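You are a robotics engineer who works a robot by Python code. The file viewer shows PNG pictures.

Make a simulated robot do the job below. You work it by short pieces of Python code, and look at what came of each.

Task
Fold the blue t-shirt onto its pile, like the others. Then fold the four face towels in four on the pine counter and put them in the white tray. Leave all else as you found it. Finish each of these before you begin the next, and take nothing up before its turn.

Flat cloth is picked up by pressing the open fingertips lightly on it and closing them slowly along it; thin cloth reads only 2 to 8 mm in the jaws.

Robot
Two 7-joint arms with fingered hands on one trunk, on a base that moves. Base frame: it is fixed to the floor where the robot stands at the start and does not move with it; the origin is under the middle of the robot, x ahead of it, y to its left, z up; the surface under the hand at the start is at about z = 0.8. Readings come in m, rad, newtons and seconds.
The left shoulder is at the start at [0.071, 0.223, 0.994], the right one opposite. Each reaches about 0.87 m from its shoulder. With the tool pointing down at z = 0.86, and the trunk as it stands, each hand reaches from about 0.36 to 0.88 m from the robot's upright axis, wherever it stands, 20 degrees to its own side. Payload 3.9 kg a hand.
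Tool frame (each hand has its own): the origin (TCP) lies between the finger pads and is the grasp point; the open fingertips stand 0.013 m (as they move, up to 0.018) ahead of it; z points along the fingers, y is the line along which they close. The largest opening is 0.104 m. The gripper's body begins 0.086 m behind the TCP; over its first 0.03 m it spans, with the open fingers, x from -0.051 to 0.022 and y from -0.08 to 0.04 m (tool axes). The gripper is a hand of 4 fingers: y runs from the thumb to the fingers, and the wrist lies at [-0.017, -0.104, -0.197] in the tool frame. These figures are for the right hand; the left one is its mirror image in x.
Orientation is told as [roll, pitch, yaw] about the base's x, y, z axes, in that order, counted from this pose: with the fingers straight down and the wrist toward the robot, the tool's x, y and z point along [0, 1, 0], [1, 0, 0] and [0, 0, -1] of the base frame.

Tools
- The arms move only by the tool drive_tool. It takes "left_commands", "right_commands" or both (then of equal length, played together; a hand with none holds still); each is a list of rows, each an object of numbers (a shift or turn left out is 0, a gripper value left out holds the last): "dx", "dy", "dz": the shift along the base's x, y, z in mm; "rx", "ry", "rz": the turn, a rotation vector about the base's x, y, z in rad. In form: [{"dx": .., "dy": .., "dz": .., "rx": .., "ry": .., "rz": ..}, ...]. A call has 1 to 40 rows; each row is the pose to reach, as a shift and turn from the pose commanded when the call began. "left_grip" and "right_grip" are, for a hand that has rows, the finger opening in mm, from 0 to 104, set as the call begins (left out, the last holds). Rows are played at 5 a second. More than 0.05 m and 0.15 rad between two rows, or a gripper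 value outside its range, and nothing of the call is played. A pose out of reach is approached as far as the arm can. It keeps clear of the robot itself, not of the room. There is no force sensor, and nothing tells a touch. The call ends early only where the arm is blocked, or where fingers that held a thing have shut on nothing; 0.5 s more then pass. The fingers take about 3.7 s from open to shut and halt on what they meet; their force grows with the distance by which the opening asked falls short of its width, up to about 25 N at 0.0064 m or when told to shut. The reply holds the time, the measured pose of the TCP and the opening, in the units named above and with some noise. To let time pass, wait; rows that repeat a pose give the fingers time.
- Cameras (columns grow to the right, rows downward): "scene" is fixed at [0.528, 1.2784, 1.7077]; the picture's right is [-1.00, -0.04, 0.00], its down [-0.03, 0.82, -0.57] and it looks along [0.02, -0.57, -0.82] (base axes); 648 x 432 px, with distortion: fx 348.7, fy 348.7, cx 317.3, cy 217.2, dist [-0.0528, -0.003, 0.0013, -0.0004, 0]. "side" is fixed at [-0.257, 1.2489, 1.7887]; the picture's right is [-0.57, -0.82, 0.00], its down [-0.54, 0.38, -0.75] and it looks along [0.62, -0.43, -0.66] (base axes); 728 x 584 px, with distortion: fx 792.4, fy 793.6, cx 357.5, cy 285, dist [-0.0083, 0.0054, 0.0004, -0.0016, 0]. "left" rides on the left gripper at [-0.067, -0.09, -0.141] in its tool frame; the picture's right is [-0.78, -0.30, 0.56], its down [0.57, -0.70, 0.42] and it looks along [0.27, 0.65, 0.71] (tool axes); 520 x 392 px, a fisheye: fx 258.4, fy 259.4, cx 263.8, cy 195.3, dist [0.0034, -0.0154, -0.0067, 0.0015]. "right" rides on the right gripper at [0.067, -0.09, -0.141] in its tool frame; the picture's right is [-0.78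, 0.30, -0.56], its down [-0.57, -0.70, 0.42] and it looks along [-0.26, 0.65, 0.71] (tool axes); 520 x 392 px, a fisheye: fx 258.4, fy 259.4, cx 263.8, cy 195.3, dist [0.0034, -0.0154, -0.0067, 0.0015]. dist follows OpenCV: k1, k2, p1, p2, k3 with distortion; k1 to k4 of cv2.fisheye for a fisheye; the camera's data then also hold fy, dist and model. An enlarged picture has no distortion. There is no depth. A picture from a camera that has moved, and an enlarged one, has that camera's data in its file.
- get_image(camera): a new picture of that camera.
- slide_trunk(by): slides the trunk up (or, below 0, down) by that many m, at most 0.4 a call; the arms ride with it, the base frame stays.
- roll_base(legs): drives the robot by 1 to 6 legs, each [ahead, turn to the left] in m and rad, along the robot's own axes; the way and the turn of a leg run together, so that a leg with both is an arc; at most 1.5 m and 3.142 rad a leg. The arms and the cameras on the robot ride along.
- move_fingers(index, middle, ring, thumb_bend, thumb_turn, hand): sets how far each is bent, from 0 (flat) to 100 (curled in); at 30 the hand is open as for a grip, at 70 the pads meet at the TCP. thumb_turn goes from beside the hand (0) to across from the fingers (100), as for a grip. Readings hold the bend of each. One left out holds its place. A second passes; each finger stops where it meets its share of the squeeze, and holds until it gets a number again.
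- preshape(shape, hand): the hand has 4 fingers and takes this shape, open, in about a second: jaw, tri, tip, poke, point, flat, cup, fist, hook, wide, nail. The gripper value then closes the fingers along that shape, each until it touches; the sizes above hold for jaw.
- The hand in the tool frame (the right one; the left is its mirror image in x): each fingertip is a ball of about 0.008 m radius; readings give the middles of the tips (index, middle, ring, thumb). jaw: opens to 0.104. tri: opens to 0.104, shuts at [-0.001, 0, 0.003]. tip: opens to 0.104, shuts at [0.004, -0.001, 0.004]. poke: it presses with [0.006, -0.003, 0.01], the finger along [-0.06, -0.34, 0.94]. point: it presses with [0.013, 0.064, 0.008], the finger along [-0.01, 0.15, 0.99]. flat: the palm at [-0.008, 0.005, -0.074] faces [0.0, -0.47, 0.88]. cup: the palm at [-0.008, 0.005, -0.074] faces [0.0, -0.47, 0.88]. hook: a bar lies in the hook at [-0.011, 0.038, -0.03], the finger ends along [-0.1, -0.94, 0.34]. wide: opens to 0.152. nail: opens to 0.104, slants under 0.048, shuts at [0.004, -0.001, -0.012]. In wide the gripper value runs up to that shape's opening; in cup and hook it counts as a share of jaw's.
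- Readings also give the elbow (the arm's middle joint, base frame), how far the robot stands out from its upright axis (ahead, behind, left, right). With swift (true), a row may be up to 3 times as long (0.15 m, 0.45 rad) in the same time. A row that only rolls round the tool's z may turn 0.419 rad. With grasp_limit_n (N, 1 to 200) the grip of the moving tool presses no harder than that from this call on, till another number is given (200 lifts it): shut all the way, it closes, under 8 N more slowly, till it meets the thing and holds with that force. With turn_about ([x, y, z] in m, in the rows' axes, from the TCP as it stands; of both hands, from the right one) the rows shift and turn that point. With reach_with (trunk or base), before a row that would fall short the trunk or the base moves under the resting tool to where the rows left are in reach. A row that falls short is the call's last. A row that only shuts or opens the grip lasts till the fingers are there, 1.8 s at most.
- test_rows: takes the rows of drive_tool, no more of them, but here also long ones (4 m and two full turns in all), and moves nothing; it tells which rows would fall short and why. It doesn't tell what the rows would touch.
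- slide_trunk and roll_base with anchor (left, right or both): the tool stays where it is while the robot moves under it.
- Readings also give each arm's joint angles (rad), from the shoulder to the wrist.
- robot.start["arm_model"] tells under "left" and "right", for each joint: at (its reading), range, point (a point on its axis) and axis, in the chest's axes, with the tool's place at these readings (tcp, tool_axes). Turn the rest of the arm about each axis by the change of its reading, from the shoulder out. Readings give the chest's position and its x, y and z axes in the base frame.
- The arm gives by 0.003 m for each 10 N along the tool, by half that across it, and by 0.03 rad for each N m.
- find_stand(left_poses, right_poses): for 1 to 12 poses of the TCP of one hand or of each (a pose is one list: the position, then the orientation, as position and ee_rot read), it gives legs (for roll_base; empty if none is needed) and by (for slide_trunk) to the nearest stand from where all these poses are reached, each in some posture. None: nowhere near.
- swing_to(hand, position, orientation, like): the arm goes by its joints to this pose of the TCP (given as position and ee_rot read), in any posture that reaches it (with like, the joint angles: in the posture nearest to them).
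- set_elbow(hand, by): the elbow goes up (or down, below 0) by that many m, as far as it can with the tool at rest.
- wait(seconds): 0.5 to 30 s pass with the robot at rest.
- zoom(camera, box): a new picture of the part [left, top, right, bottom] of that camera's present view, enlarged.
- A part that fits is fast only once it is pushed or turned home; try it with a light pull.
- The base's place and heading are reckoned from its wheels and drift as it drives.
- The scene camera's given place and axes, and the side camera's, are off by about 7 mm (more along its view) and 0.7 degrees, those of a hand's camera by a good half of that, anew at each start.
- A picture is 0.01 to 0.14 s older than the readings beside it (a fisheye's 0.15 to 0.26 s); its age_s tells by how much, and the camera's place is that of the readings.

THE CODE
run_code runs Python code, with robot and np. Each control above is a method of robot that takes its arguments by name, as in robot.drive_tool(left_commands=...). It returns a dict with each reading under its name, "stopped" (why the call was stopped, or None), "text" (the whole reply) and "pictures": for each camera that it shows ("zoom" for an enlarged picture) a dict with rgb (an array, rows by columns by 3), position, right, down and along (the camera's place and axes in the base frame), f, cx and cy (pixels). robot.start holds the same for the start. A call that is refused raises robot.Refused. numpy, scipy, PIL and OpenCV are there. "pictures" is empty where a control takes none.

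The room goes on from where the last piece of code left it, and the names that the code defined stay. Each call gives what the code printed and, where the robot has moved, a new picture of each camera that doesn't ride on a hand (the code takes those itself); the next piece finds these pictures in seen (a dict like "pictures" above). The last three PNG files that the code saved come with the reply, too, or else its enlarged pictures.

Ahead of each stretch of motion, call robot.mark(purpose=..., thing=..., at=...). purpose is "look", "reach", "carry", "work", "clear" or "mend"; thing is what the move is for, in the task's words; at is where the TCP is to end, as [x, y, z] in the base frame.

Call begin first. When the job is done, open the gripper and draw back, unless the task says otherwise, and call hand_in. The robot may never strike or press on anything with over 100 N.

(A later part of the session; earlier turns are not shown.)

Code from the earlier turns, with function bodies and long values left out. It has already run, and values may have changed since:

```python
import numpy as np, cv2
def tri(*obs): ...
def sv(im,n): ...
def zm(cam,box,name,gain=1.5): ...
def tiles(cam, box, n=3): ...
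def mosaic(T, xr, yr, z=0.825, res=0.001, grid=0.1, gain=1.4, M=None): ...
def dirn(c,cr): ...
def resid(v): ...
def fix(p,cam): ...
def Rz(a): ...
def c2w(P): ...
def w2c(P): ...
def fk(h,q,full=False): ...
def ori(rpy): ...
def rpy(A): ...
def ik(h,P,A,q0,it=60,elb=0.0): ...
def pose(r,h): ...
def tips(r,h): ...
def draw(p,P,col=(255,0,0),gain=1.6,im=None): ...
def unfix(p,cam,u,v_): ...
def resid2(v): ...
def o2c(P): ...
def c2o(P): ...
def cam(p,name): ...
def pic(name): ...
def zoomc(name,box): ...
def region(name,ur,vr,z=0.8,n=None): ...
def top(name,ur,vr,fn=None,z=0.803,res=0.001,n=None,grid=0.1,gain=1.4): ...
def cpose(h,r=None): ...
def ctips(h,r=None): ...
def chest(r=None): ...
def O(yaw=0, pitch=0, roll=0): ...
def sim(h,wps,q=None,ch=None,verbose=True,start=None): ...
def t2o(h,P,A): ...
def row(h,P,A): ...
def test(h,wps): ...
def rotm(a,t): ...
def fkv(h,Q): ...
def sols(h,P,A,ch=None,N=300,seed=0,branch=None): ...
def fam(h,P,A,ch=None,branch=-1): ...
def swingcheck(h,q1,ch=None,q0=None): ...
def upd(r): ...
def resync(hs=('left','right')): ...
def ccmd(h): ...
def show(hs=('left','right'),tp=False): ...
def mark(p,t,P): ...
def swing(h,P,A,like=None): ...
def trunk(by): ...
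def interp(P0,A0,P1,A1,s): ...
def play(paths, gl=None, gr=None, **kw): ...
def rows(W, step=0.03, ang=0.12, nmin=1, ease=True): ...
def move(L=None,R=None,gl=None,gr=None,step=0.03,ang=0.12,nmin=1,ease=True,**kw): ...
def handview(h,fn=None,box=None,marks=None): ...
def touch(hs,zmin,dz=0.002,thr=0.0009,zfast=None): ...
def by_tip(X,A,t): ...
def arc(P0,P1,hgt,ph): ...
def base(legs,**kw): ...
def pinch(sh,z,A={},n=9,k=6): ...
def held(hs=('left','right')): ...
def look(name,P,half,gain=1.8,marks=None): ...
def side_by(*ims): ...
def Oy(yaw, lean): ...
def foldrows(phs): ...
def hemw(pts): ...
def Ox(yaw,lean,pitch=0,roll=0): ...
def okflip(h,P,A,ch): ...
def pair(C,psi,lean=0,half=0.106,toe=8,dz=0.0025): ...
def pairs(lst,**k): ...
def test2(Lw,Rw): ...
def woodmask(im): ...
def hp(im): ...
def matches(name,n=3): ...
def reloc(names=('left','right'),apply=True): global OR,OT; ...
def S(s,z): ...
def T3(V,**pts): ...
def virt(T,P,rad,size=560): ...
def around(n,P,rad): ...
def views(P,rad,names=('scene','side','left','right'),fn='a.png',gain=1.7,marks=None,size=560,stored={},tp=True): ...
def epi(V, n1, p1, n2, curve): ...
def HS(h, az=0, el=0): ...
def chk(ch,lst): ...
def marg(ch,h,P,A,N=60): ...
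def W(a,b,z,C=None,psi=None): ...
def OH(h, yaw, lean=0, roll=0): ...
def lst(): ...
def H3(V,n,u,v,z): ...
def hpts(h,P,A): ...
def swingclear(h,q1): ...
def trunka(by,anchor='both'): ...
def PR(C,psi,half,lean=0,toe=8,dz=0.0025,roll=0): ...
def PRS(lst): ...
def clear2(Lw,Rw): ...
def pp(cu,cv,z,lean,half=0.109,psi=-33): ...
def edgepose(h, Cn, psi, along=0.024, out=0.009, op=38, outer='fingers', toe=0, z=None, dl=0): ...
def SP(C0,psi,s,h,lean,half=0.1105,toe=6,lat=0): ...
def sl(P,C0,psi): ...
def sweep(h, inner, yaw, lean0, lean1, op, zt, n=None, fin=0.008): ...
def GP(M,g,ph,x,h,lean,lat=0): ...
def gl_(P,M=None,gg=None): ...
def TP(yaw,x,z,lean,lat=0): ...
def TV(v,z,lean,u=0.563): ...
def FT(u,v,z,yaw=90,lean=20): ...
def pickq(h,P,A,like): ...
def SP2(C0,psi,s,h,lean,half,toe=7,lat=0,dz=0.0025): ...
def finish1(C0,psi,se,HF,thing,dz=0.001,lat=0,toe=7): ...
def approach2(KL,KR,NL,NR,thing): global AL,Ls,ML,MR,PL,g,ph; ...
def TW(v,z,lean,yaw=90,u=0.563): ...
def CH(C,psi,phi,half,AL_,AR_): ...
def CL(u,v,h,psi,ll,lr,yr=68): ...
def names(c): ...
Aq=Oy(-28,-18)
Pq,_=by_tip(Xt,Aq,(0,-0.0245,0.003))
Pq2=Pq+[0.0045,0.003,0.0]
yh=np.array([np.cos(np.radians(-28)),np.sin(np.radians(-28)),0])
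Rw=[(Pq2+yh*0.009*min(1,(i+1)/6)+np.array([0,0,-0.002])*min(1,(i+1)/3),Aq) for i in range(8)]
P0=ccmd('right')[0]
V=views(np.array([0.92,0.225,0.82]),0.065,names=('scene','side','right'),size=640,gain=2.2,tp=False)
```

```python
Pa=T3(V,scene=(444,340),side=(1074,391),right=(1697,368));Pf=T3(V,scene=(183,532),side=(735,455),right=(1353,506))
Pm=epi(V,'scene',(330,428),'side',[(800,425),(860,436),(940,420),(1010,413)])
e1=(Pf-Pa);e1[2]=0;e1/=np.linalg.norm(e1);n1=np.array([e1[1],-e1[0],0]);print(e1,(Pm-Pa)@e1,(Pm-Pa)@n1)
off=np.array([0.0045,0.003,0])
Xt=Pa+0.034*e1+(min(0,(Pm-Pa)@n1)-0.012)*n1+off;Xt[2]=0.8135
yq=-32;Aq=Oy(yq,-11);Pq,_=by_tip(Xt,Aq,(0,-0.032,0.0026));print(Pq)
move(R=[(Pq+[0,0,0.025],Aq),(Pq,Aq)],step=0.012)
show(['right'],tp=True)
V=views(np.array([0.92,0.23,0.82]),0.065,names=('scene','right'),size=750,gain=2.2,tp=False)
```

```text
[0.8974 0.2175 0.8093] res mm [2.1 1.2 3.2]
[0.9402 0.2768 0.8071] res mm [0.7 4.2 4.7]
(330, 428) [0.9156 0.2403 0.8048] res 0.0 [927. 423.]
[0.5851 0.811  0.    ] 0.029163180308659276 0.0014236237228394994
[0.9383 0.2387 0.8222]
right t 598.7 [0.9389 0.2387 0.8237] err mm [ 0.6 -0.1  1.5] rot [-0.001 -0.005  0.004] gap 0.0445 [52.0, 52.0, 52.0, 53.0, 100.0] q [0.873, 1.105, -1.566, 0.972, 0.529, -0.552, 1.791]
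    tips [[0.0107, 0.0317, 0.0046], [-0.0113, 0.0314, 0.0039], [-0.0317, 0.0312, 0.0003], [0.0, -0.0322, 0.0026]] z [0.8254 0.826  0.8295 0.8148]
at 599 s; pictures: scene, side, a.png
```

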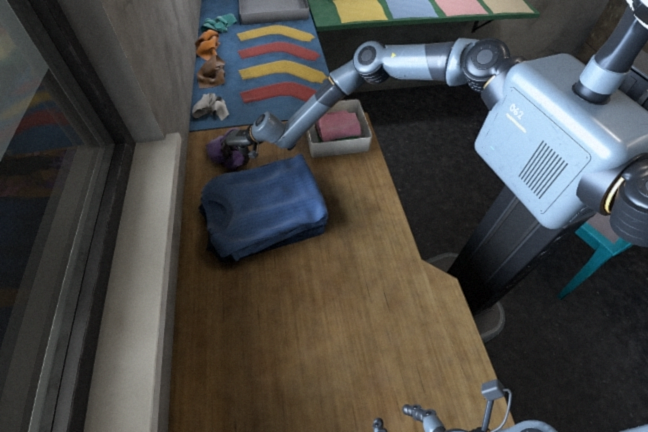

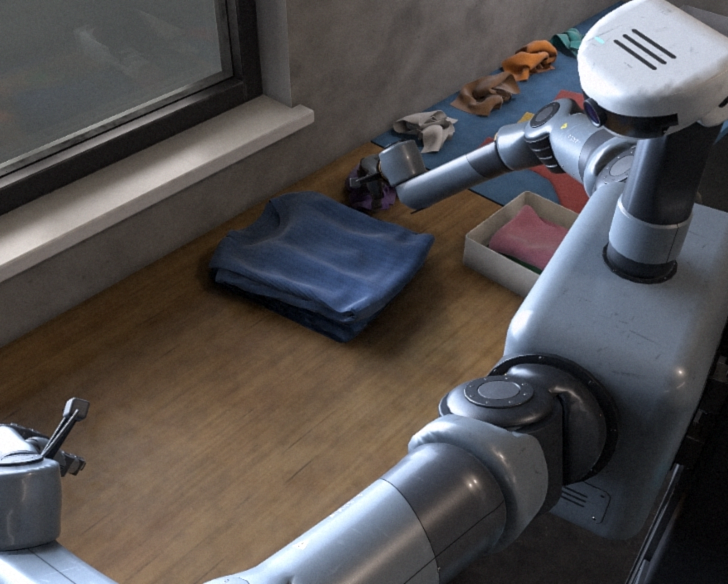

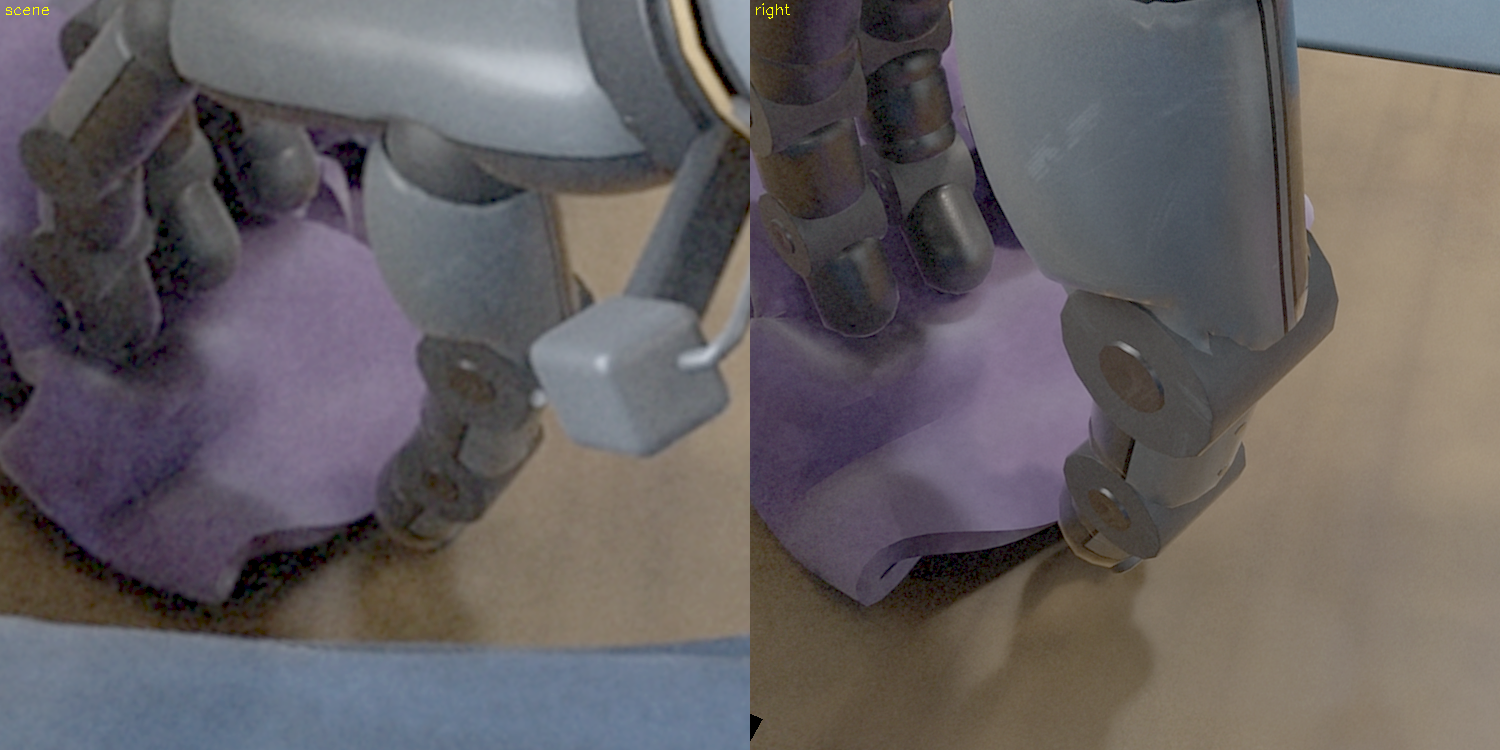

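```python
yh=np.array([np.cos(np.radians(yq)),np.sin(np.radians(yq)),0]);Rw=[]
for i in range(10):
    s=min(1,(i+1)/8);X=Xt+yh*0.019*s;X[2]=0.8122
    Rw.append(by_tip(X,Oy(yq,-11+9*min(1,s*1.3)),(0,-0.032+0.023*s,0.0026)))
play({'right':Rw},gr=0)
held(['right']);show(['right'],tp=True)
V=views(np.array([0.925,0.23,0.825]),0.065,names=('scene','right'),size=750,gain=2.2,tp=False)
```

```text
right gap 0.0025 thumb to index, middle mm [21.1 17.8] [63.0, 66.0, 70.0, 70.0, 100.0] (empty 12.7, 15.0)
right t 601.2 [0.9382 0.2406 0.823 ] err mm [2.5 0.3 7.9] rot [-0.007 -0.015  0.   ] gap 0.0025 [63.0, 66.0, 70.0, 70.0, 100.0] q [0.949, 1.051, -1.597, 0.874, 0.956, -0.55, 1.421]
    tips [[0.0083, 0.0179, 0.0029], [-0.0114, 0.0122, 0.0053], [-0.0299, 0.0065, -0.0002], [-0.0003, -0.0013, 0.0021]] z [0.821  0.8183 0.8235 0.8208]
at 601 s; pictures: scene, side, a.png
```

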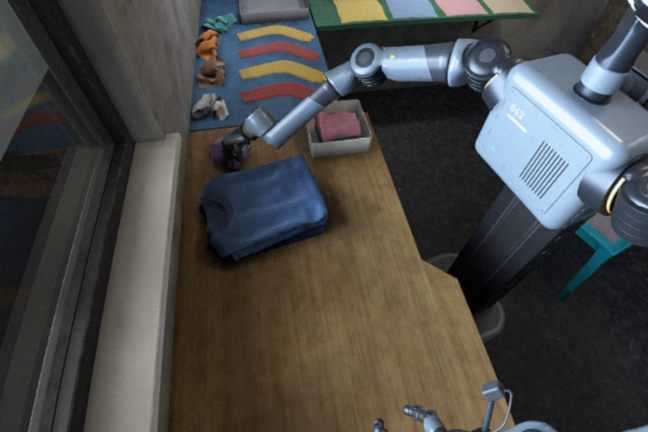

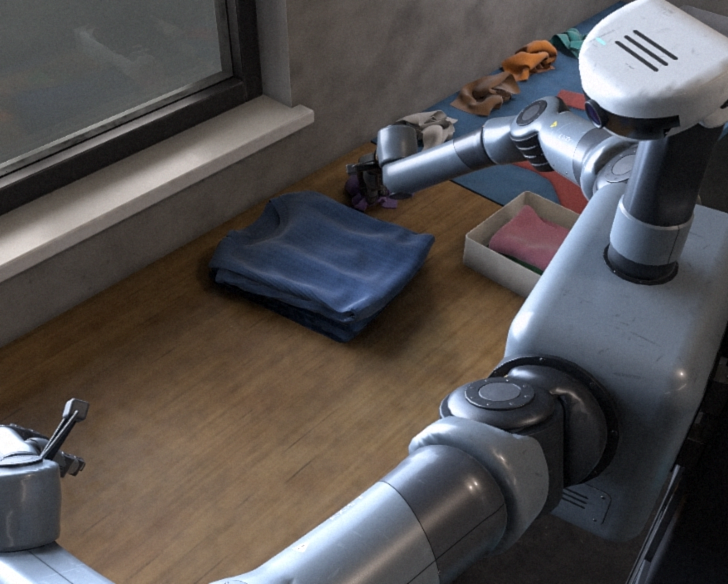

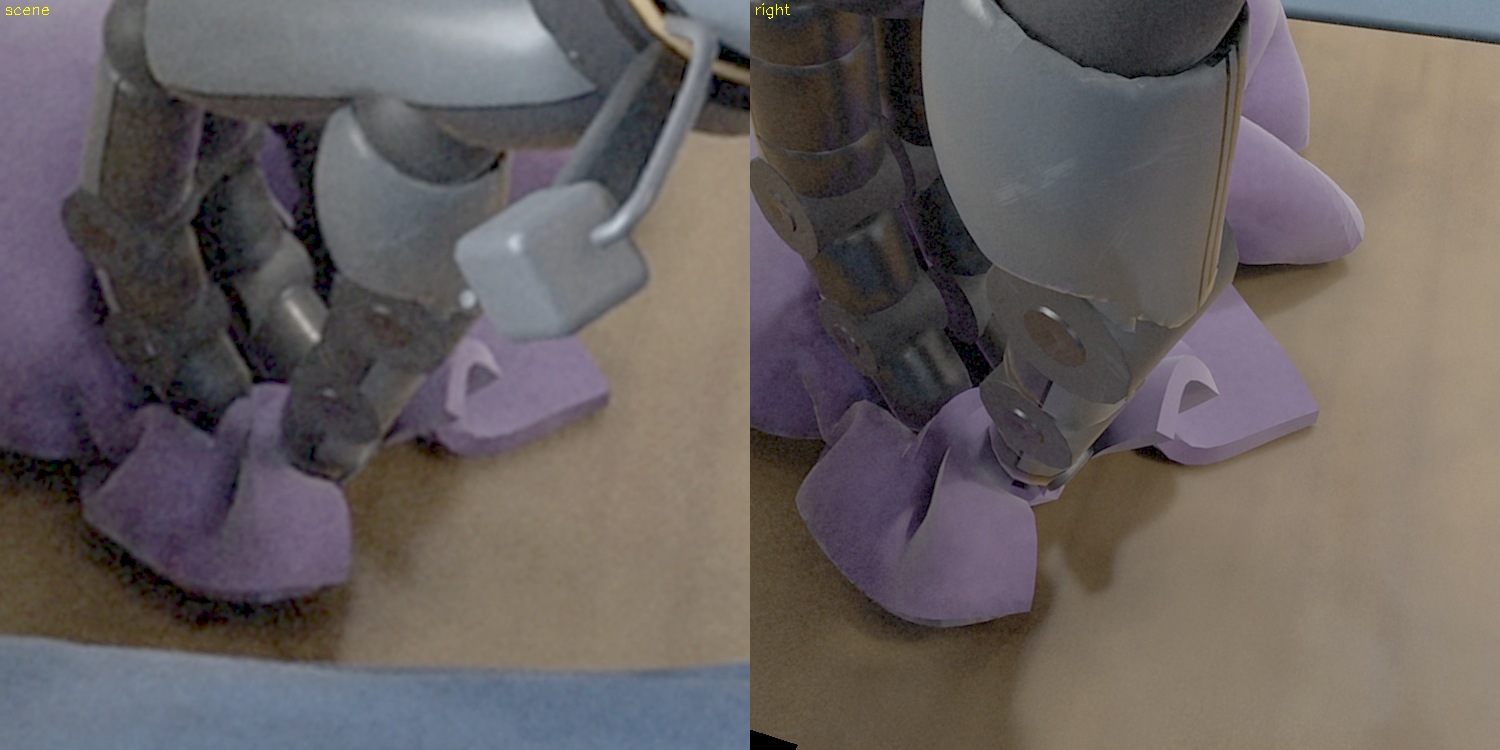

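```python
Rw=[((0.938,0.238,0.86),Oy(-32,-3)),((0.94,0.215,0.97),Oy(-26,-8))]
mark('carry','purple face towel',(0.68,0.78,1.245))
move(R=Rw,step=0.025)
held(['right']);show(['right'])
V=views(np.array([0.94,0.2,0.88]),0.12,names=('scene','side','right'),size=640,gain=2.0,tp=False)
```

```text
right gap 0.0023 thumb to index, middle mm [20.6 17.8] [63.0, 66.0, 70.0, 70.0, 100.0] (empty 12.7, 15.0)
right t 603.7 [0.9403 0.2153 0.9702] err mm [0.3 0.3 0.2] rot [0.002 0.005 0.002] gap 0.0023 [63.0, 66.0, 70.0, 70.0, 100.0] q [1.117, 1.424, -1.583, 1.272, 0.963, -0.62, 1.299]
at 604 s; pictures: scene, side, a.png
```

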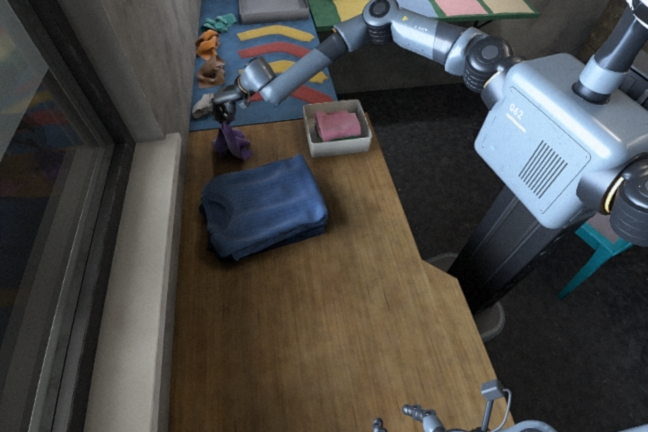

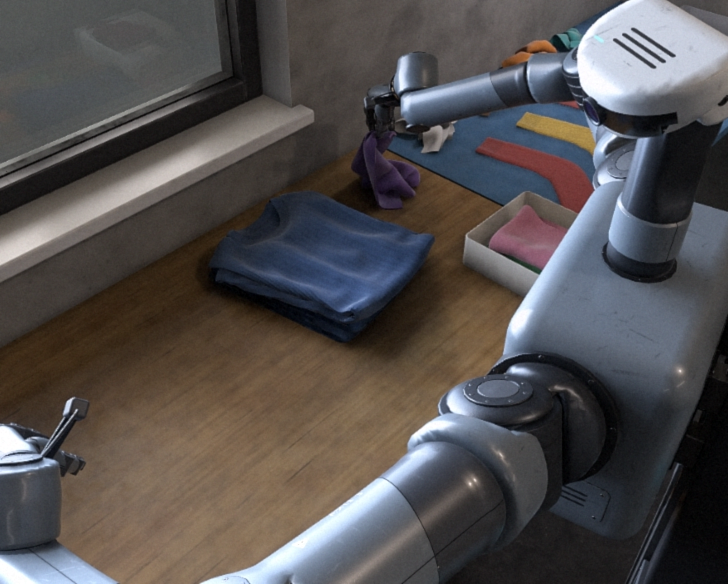

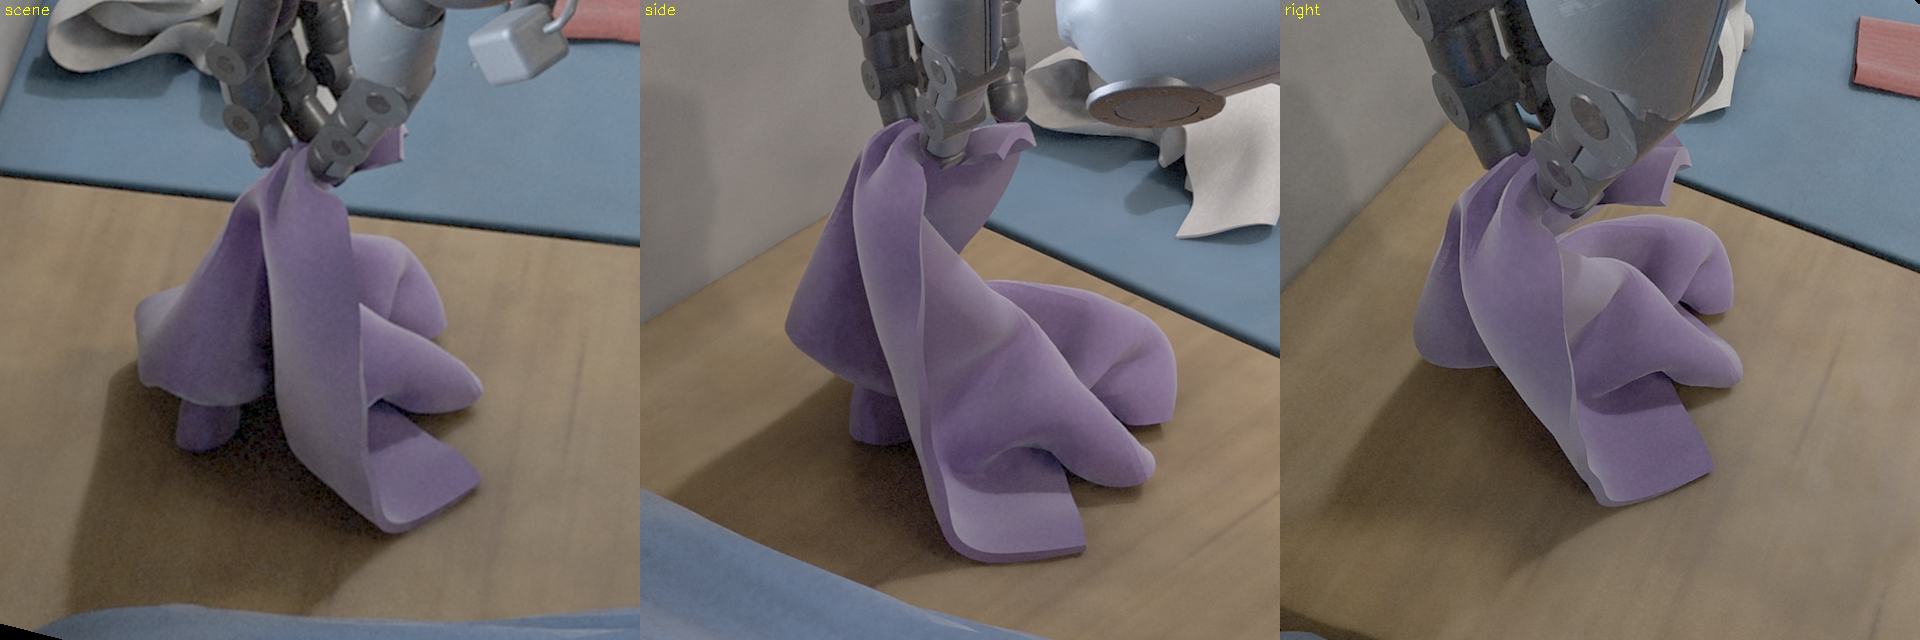

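```python
Rw=[((0.93,0.20,1.12),OH('right',-20,-12,5)),((0.86,0.23,1.25),OH('right',-10,-18,10)),((0.76,0.48,1.275),OH('right',8,-18,15)),((0.70,0.76,1.245),OH('right',22,-15,18))]
print([round(float(marg(chest(),'right',np.array(w[0]),w[1])),2) for w in Rw])
t=test('right',Rw)
```

```text
[0.92, 0.37, 0.21, 0.25]
right every row is in reach
right fingertips at the last pose, as now bent (base frame): [[0.578, 0.913, 1.249], [0.585, 0.897, 1.24], [0.593, 0.879, 1.237], [0.567, 0.897, 1.243]]
at 604 s; pictures: scene, side
```

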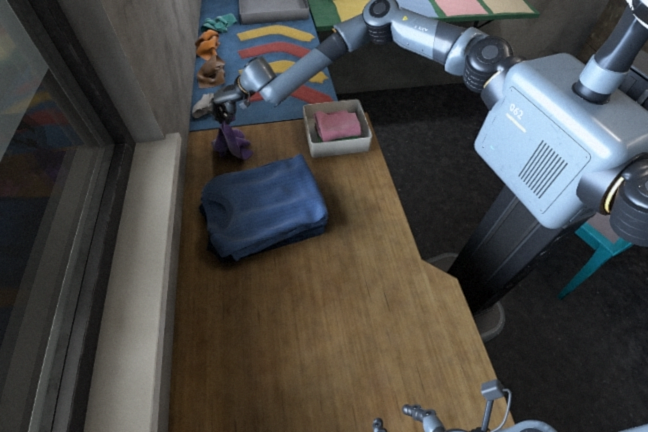

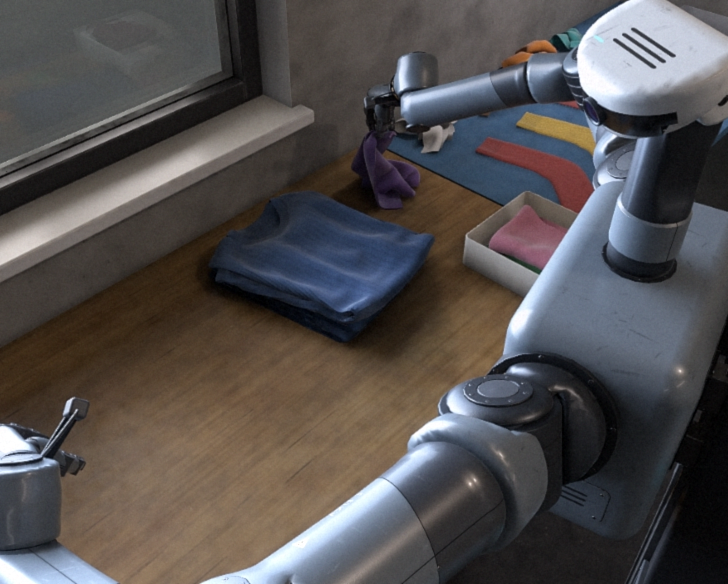

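```python
Rw.append(((0.695,0.785,1.24),OH('right',23,-15,18)))
move(R=Rw[:4],step=0.034,ang=0.12)
held(['right']);show(['right'])
```

```text
right gap 0.0021 thumb to index, middle mm [20.2 18.6] [63.0, 66.0, 70.0, 70.0, 100.0] (empty 12.7, 15.0)
right t 609.7 [0.6999 0.7598 1.2452] err mm [-0.1 -0.2  0.2] rot [-0.002 -0.001 -0.001] gap 0.0021 [63.0, 66.0, 70.0, 70.0, 100.0] q [1.609, 1.347, -1.229, 2.3, 1.105, -0.972, 1.482]
at 610 s; pictures: scene, side
```

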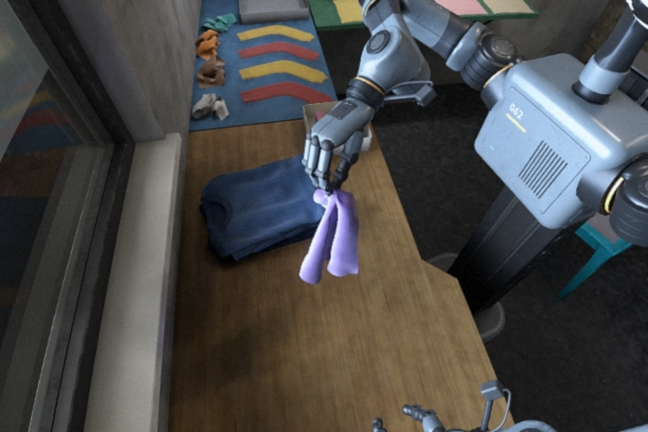

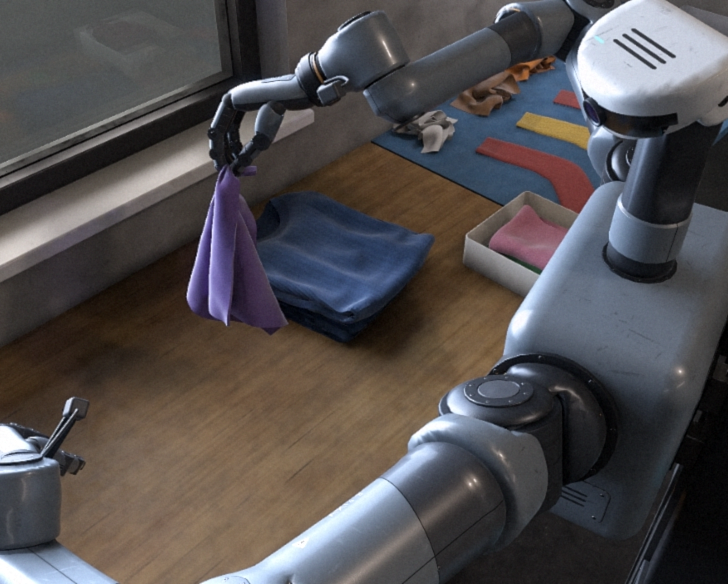

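```python
V=views(np.array([0.70,0.76,1.06]),0.2,size=750,tp=False,gain=1.6)
```

```text
at 617 s; pictures: a.png
```

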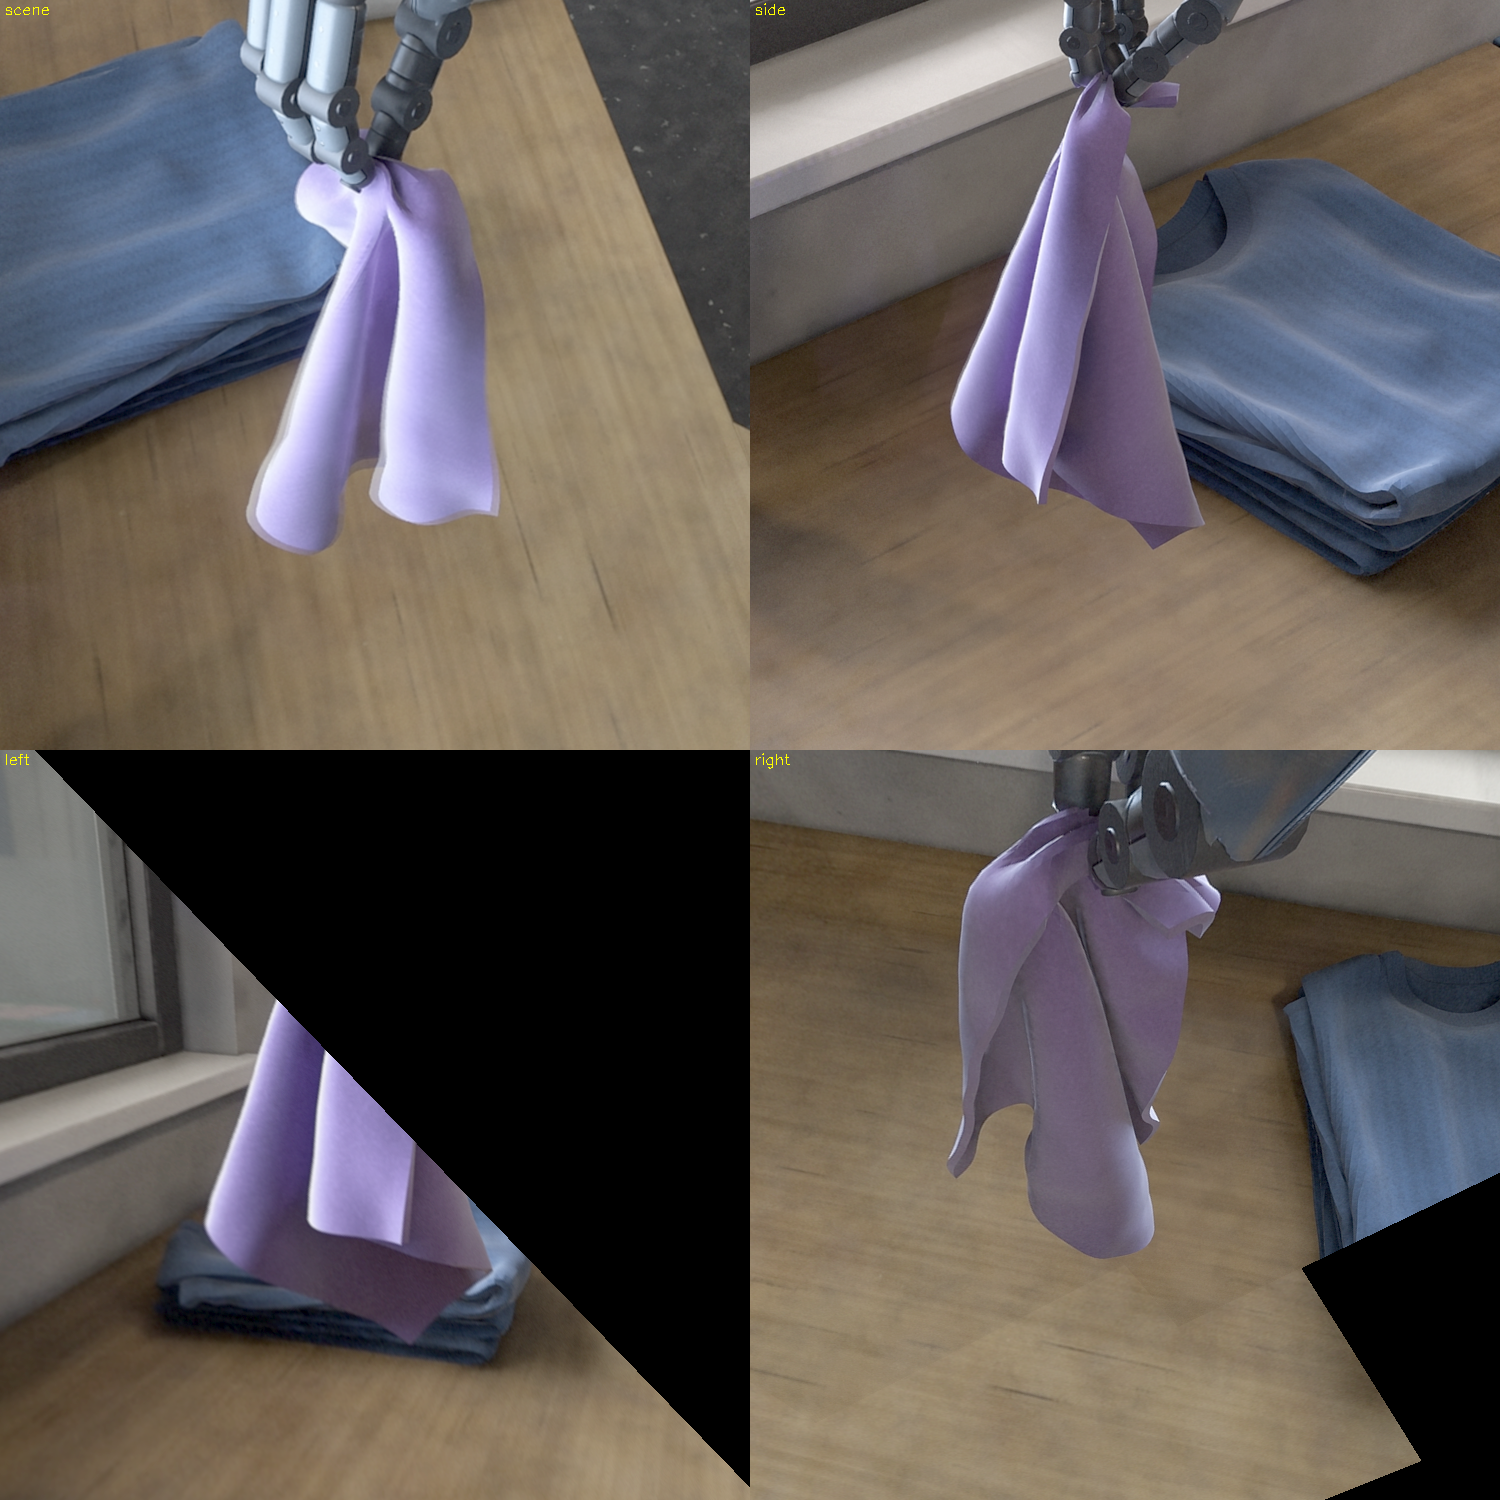

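```python
X=T3(V,scene=(497,515),side=(1040,503),left=(404,1244),right=(955,1175))
V=views(X+[0.02,-0.01,0.03],0.085,size=700,tp=False,gain=1.5)
```

```text
[0.6557 0.8456 1.0436] res mm [1.  3.9 6.  3.1]
at 617 s; pictures: a.png
```

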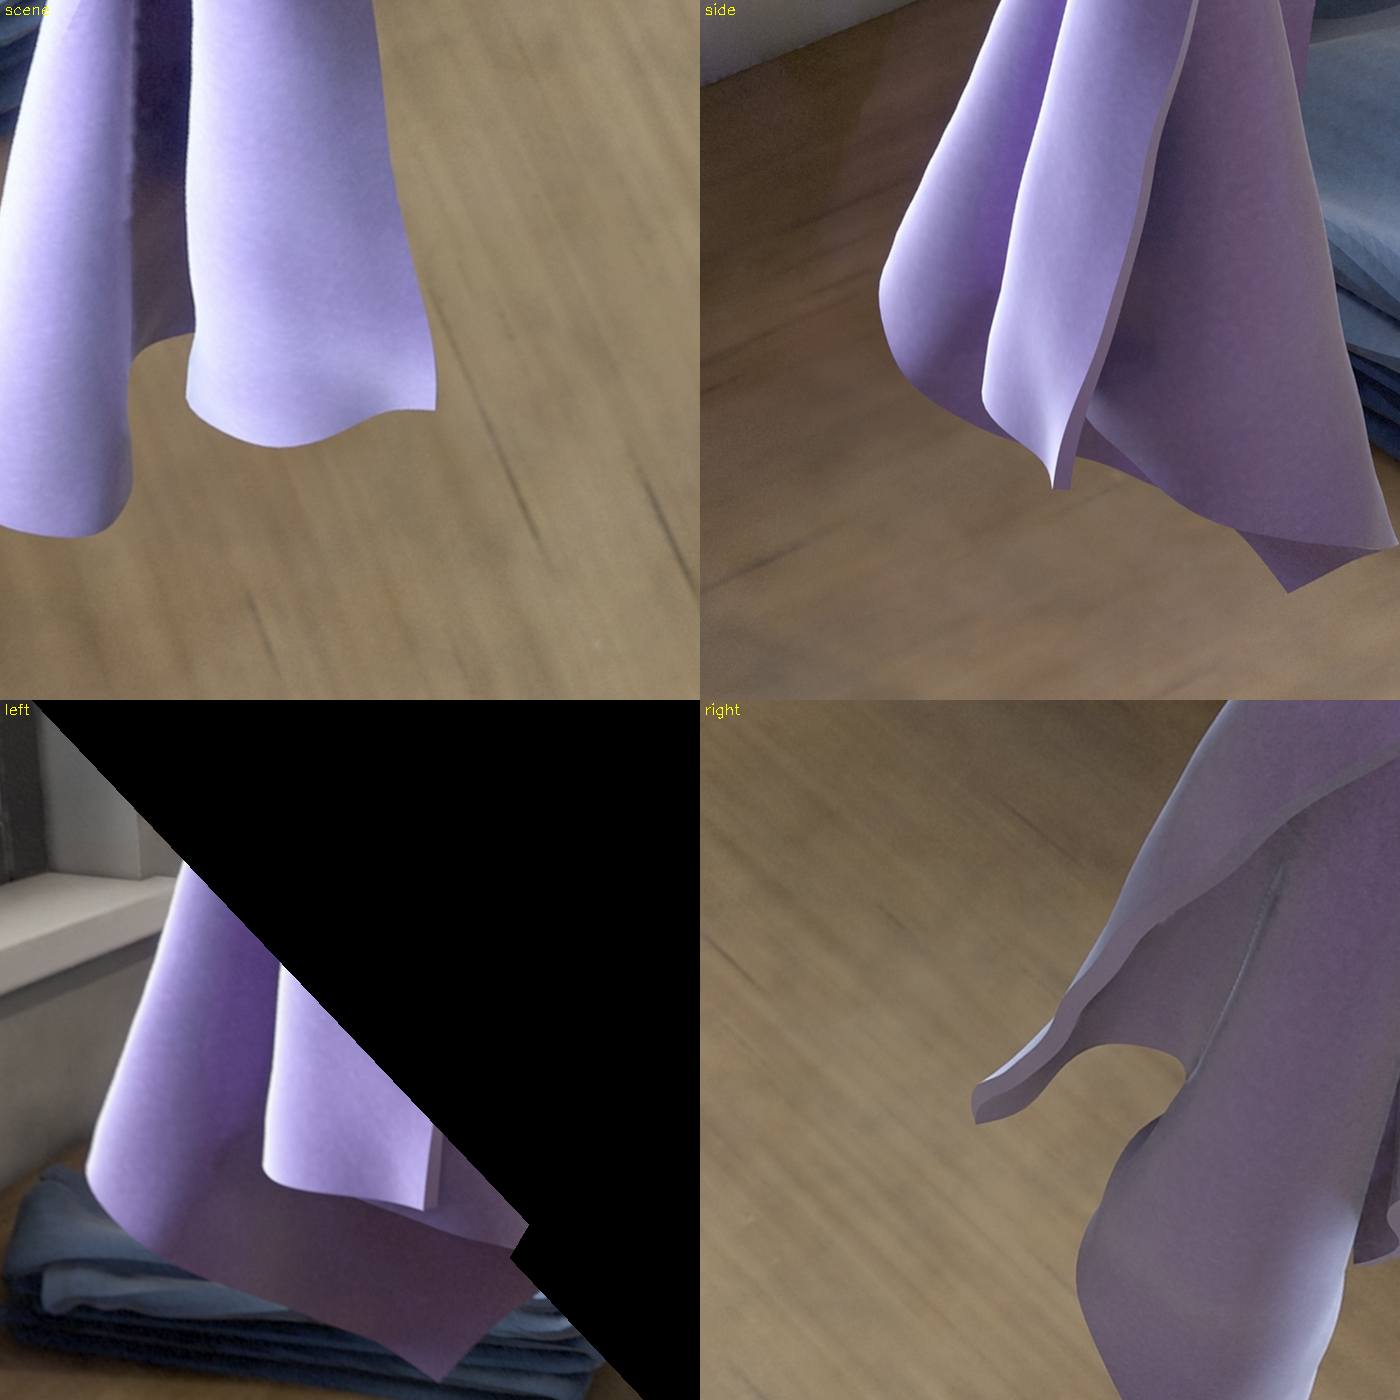

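```python
import inspect
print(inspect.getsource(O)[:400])
show(tp=True)
V=views(np.array([0.69,0.81,1.07]),0.2,size=700)
```

```text
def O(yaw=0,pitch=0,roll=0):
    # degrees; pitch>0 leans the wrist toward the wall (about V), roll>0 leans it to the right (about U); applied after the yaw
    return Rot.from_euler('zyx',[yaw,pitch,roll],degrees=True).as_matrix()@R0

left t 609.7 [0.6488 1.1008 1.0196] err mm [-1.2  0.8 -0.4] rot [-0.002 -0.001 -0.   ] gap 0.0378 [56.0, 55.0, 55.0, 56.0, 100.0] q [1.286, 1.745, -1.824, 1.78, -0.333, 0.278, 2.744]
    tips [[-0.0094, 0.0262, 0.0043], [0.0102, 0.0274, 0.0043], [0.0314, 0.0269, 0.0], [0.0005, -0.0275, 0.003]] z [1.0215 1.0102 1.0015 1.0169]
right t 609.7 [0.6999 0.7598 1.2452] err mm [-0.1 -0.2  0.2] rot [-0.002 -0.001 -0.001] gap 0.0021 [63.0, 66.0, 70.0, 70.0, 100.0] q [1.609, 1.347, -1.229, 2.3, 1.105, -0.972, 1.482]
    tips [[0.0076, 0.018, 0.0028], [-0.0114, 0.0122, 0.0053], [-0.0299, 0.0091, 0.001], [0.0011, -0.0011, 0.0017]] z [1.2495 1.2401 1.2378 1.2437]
at 617 s; pictures: a.png
```

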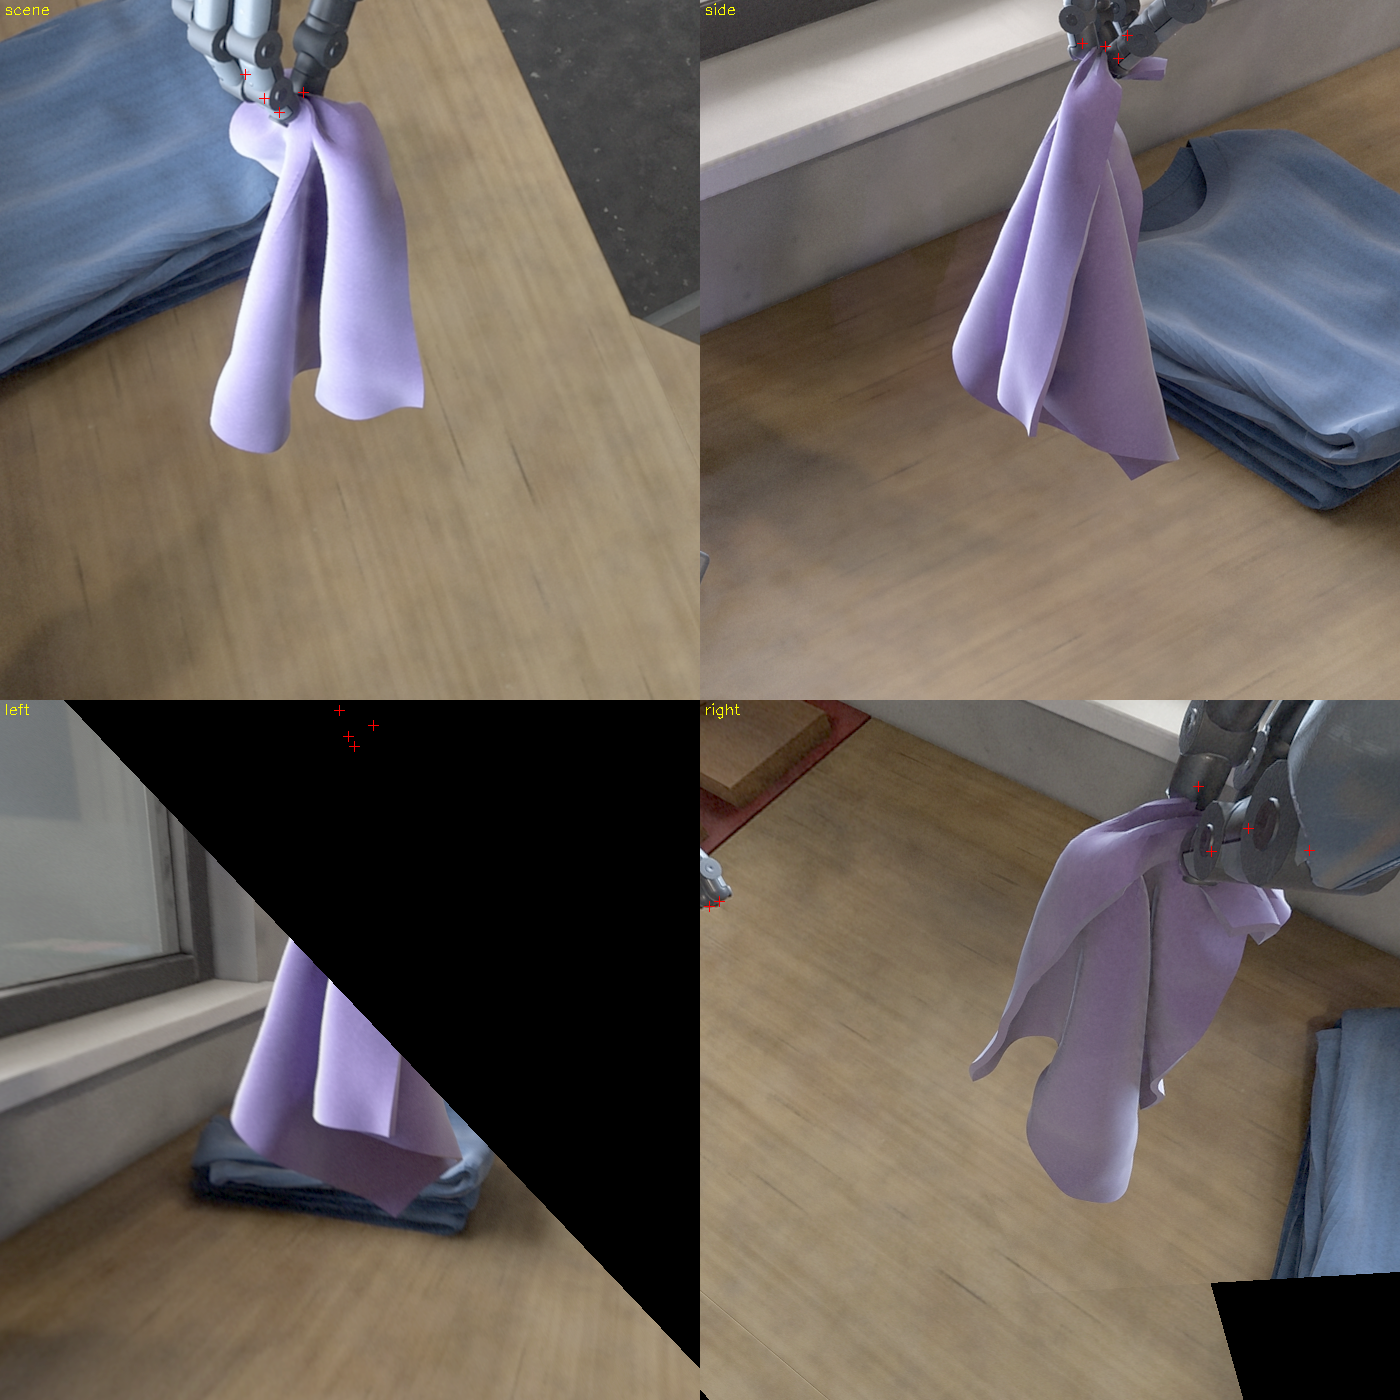

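```python
Pb=T3(V,scene=(423,407),side=(1032,436),left=(390,1137),right=(973,1078))
V2=views(np.array([0.675,0.84,1.07]),0.09,size=700,gain=1.6)
```

```text
[0.6561 0.8447 1.0431] res mm [0.4 3.3 6.  3.1]
at 617 s; pictures: a.png
```

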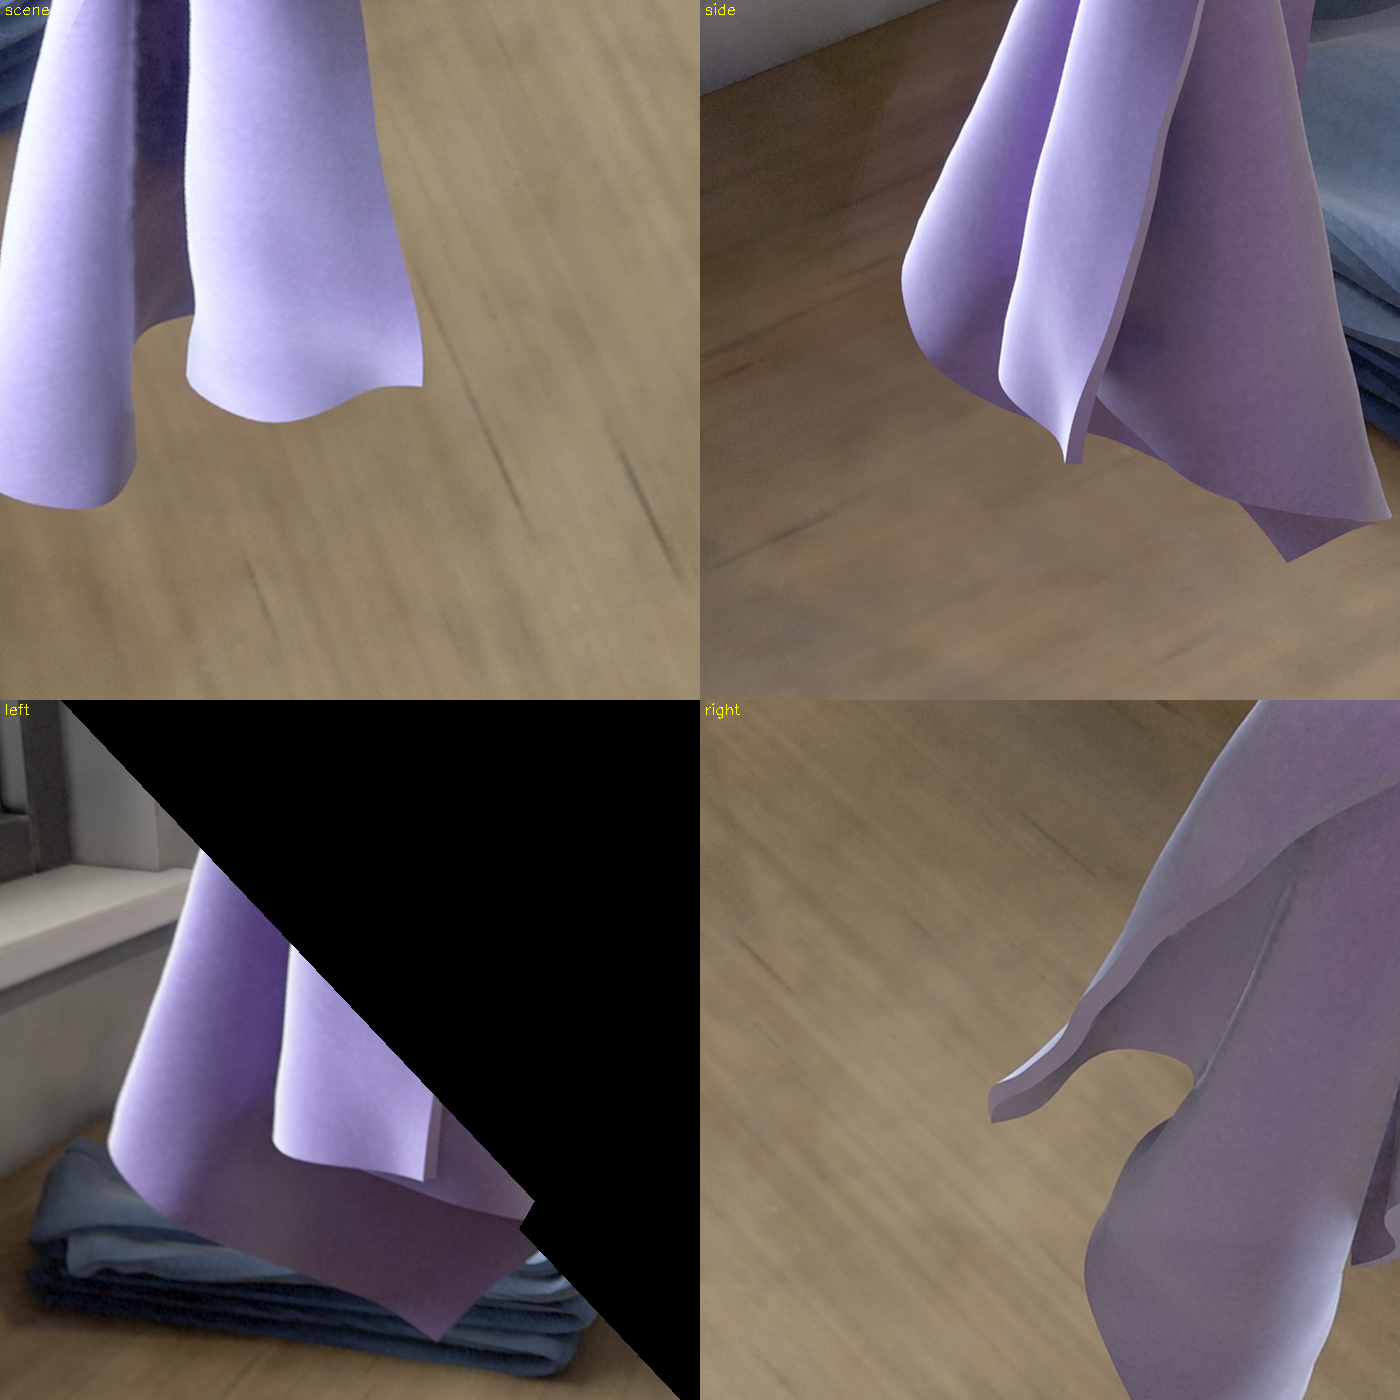

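```python
Pb=T3(V2,scene=(423,387),side=(1067,463),left=(425,1180),right=(989,1100))
T3(V2,scene=(423,387),side=(1067,463))
sideE=[(1067,463),(1083,375),(1125,250),(1157,120),(1195,0)]
for p in [(420,320),(408,255),(386,185),(372,90),(362,10)]:epi(V2,'scene',p,'side',sideE)
print()
sideB=[(1067,463),(1060,440),(1050,428),(1025,412),(1003,392),(998,372)]
leftB=[(425,1180),(390,1174),(350,1166),(300,1160),(280,1153),(273,1140)]
for p in [(380,388),(330,410),(275,422),(215,405)]:
    epi(V2,'scene',p,'side',sideB);epi(V2,'scene',p,'left',leftB)
print()
# inner lobe
T3(V2,side=(1392,517),left=(532,1222))
T3(V2,side=(1288,562),left=(438,1340))
```

```text
[0.6564 0.847  1.0451] res mm [1.2 2.3 6.8 4.9]
[0.6569 0.8467 1.0477] res mm [0.1 0.1]
(420, 320) [0.6566 0.8417 1.0779] res 0.2 [1085.  370.]
(408, 255) [0.6571 0.8337 1.0986] res 0.3 [1109.  297.]
(386, 185) [0.6599 0.8246 1.1217] res 0.1 [1136.  207.]
(372, 90) [0.6605 0.816  1.153 ] res 0.1 [1165.   95.]
(362, 10) [0.6603 0.8087 1.1762] res 0.0 [1192.   10.]

(380, 388) [0.6672 0.8419 1.045 ] res 0.0 [1060.  441.]
(380, 388) [0.6656 0.838  1.0358] res 0.1 [ 385. 1173.]
(330, 410) [0.6817 0.8428 1.0439] res 0.0 [1027.  413.]
(330, 410) [0.6804 0.8393 1.0359] res 0.1 [ 333. 1164.]
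(275, 422) [0.6947 0.835  1.0302] res 0.0 [1025.  412.]
(275, 422) [0.6953 0.8368 1.0342] res 0.0 [ 288. 1156.]
(215, 405) [0.7055 0.8145 1.0025] res 2.2 [1060.  440.]
(215, 405) [0.7077 0.8243 1.0308] res 0.8 [ 273. 1140.]

[0.6506 0.7421 0.9762] res mm [0.7 0.7]
[0.6834 0.751  0.929 ] res mm [5.6 5.6]
at 617 s; pictures: none, as the robot has not moved
```

```python
G=np.array([0.675,0.838,1.068])
for yaw in (40,50,60,70):
    for lean in (0,-10):
        print(yaw,lean,[np.round(marg(chest(),'left',G,OH('left',yaw,lean,roll)),2) for roll in (50,60,70,80)])
print(np.round(OH('left',55,0,72),2))
```

```text
40 0 [np.float64(0.15), np.float64(0.21), np.float64(0.29), np.float64(0.37)]
40 -10 [np.float64(0.16), np.float64(0.22), np.float64(0.31), np.float64(0.41)]
50 0 [np.float64(0.16), np.float64(0.18), np.float64(0.24), np.float64(0.33)]
50 -10 [np.float64(0.22), np.float64(0.22), np.float64(0.29), np.float64(0.35)]
60 0 [np.float64(0.22), np.float64(0.22), np.float64(0.27), np.float64(0.27)]
60 -10 [np.float64(0.26), np.float64(0.27), np.float64(0.32), np.float64(0.32)]
70 0 [np.float64(0.26), np.float64(0.29), np.float64(0.32), np.float64(0.28)]
70 -10 [np.float64(0.26), np.float64(0.19), np.float64(0.08), np.float64(0.24)]
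[[-0.25  0.57  0.78]
 [ 0.18  0.82 -0.55]
 [-0.95  0.   -0.31]]
at 617 s; pictures: none, as the robot has not moved
```

```python
G=np.array([0.672,0.839,1.066]);AG=OH('left',60,0,76)
Lw=[((0.612,0.97,1.06),OH('left',42,0,58)),(G-0.075*AG[:,2]+[0,0.008,0],OH('left',58,0,74)),(G-0.045*AG[:,2],AG)]
clear2(Lw+[(G,AG)],[ccmd('right')]*4)
t=test('left',Lw+[(G,AG)])
if 'every row' in t['text']:
    mark('reach','purple face towel, second corner',G)
    move(L=Lw,gl=50,step=0.035,ang=0.14);show(['left'],tp=True)
    V2=views(np.array([0.66,0.845,1.07]),0.09,size=700,gain=1.6,marks=[G])
```

```text
hand clearance [np.float64(0.281), np.float64(0.204), np.float64(0.19), np.float64(0.182)]
left every row is in reach
left fingertips at the last pose, as now bent (base frame): [[0.539, 0.996, 1.073], [0.534, 0.997, 1.054], [0.526, 1.0, 1.035], [0.519, 0.945, 1.065]]
left t 619.8 [0.6331 0.861  1.0762] err mm [-1.1  0.1 -0.7] rot [-0.002 -0.001  0.004] gap 0.0483 [51.0, 51.0, 51.0, 54.0, 100.0] q [-0.065, 0.653, -0.71, 2.339, -0.698, -0.951, 2.552]
    tips [[-0.0097, 0.0322, 0.0041], [0.011, 0.0335, 0.0038], [0.0316, 0.033, 0.0002], [0.0002, -0.0328, 0.0026]] z [1.0846 1.0646 1.0454 1.0754]
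at 622 s; pictures: scene, side, a.png
```

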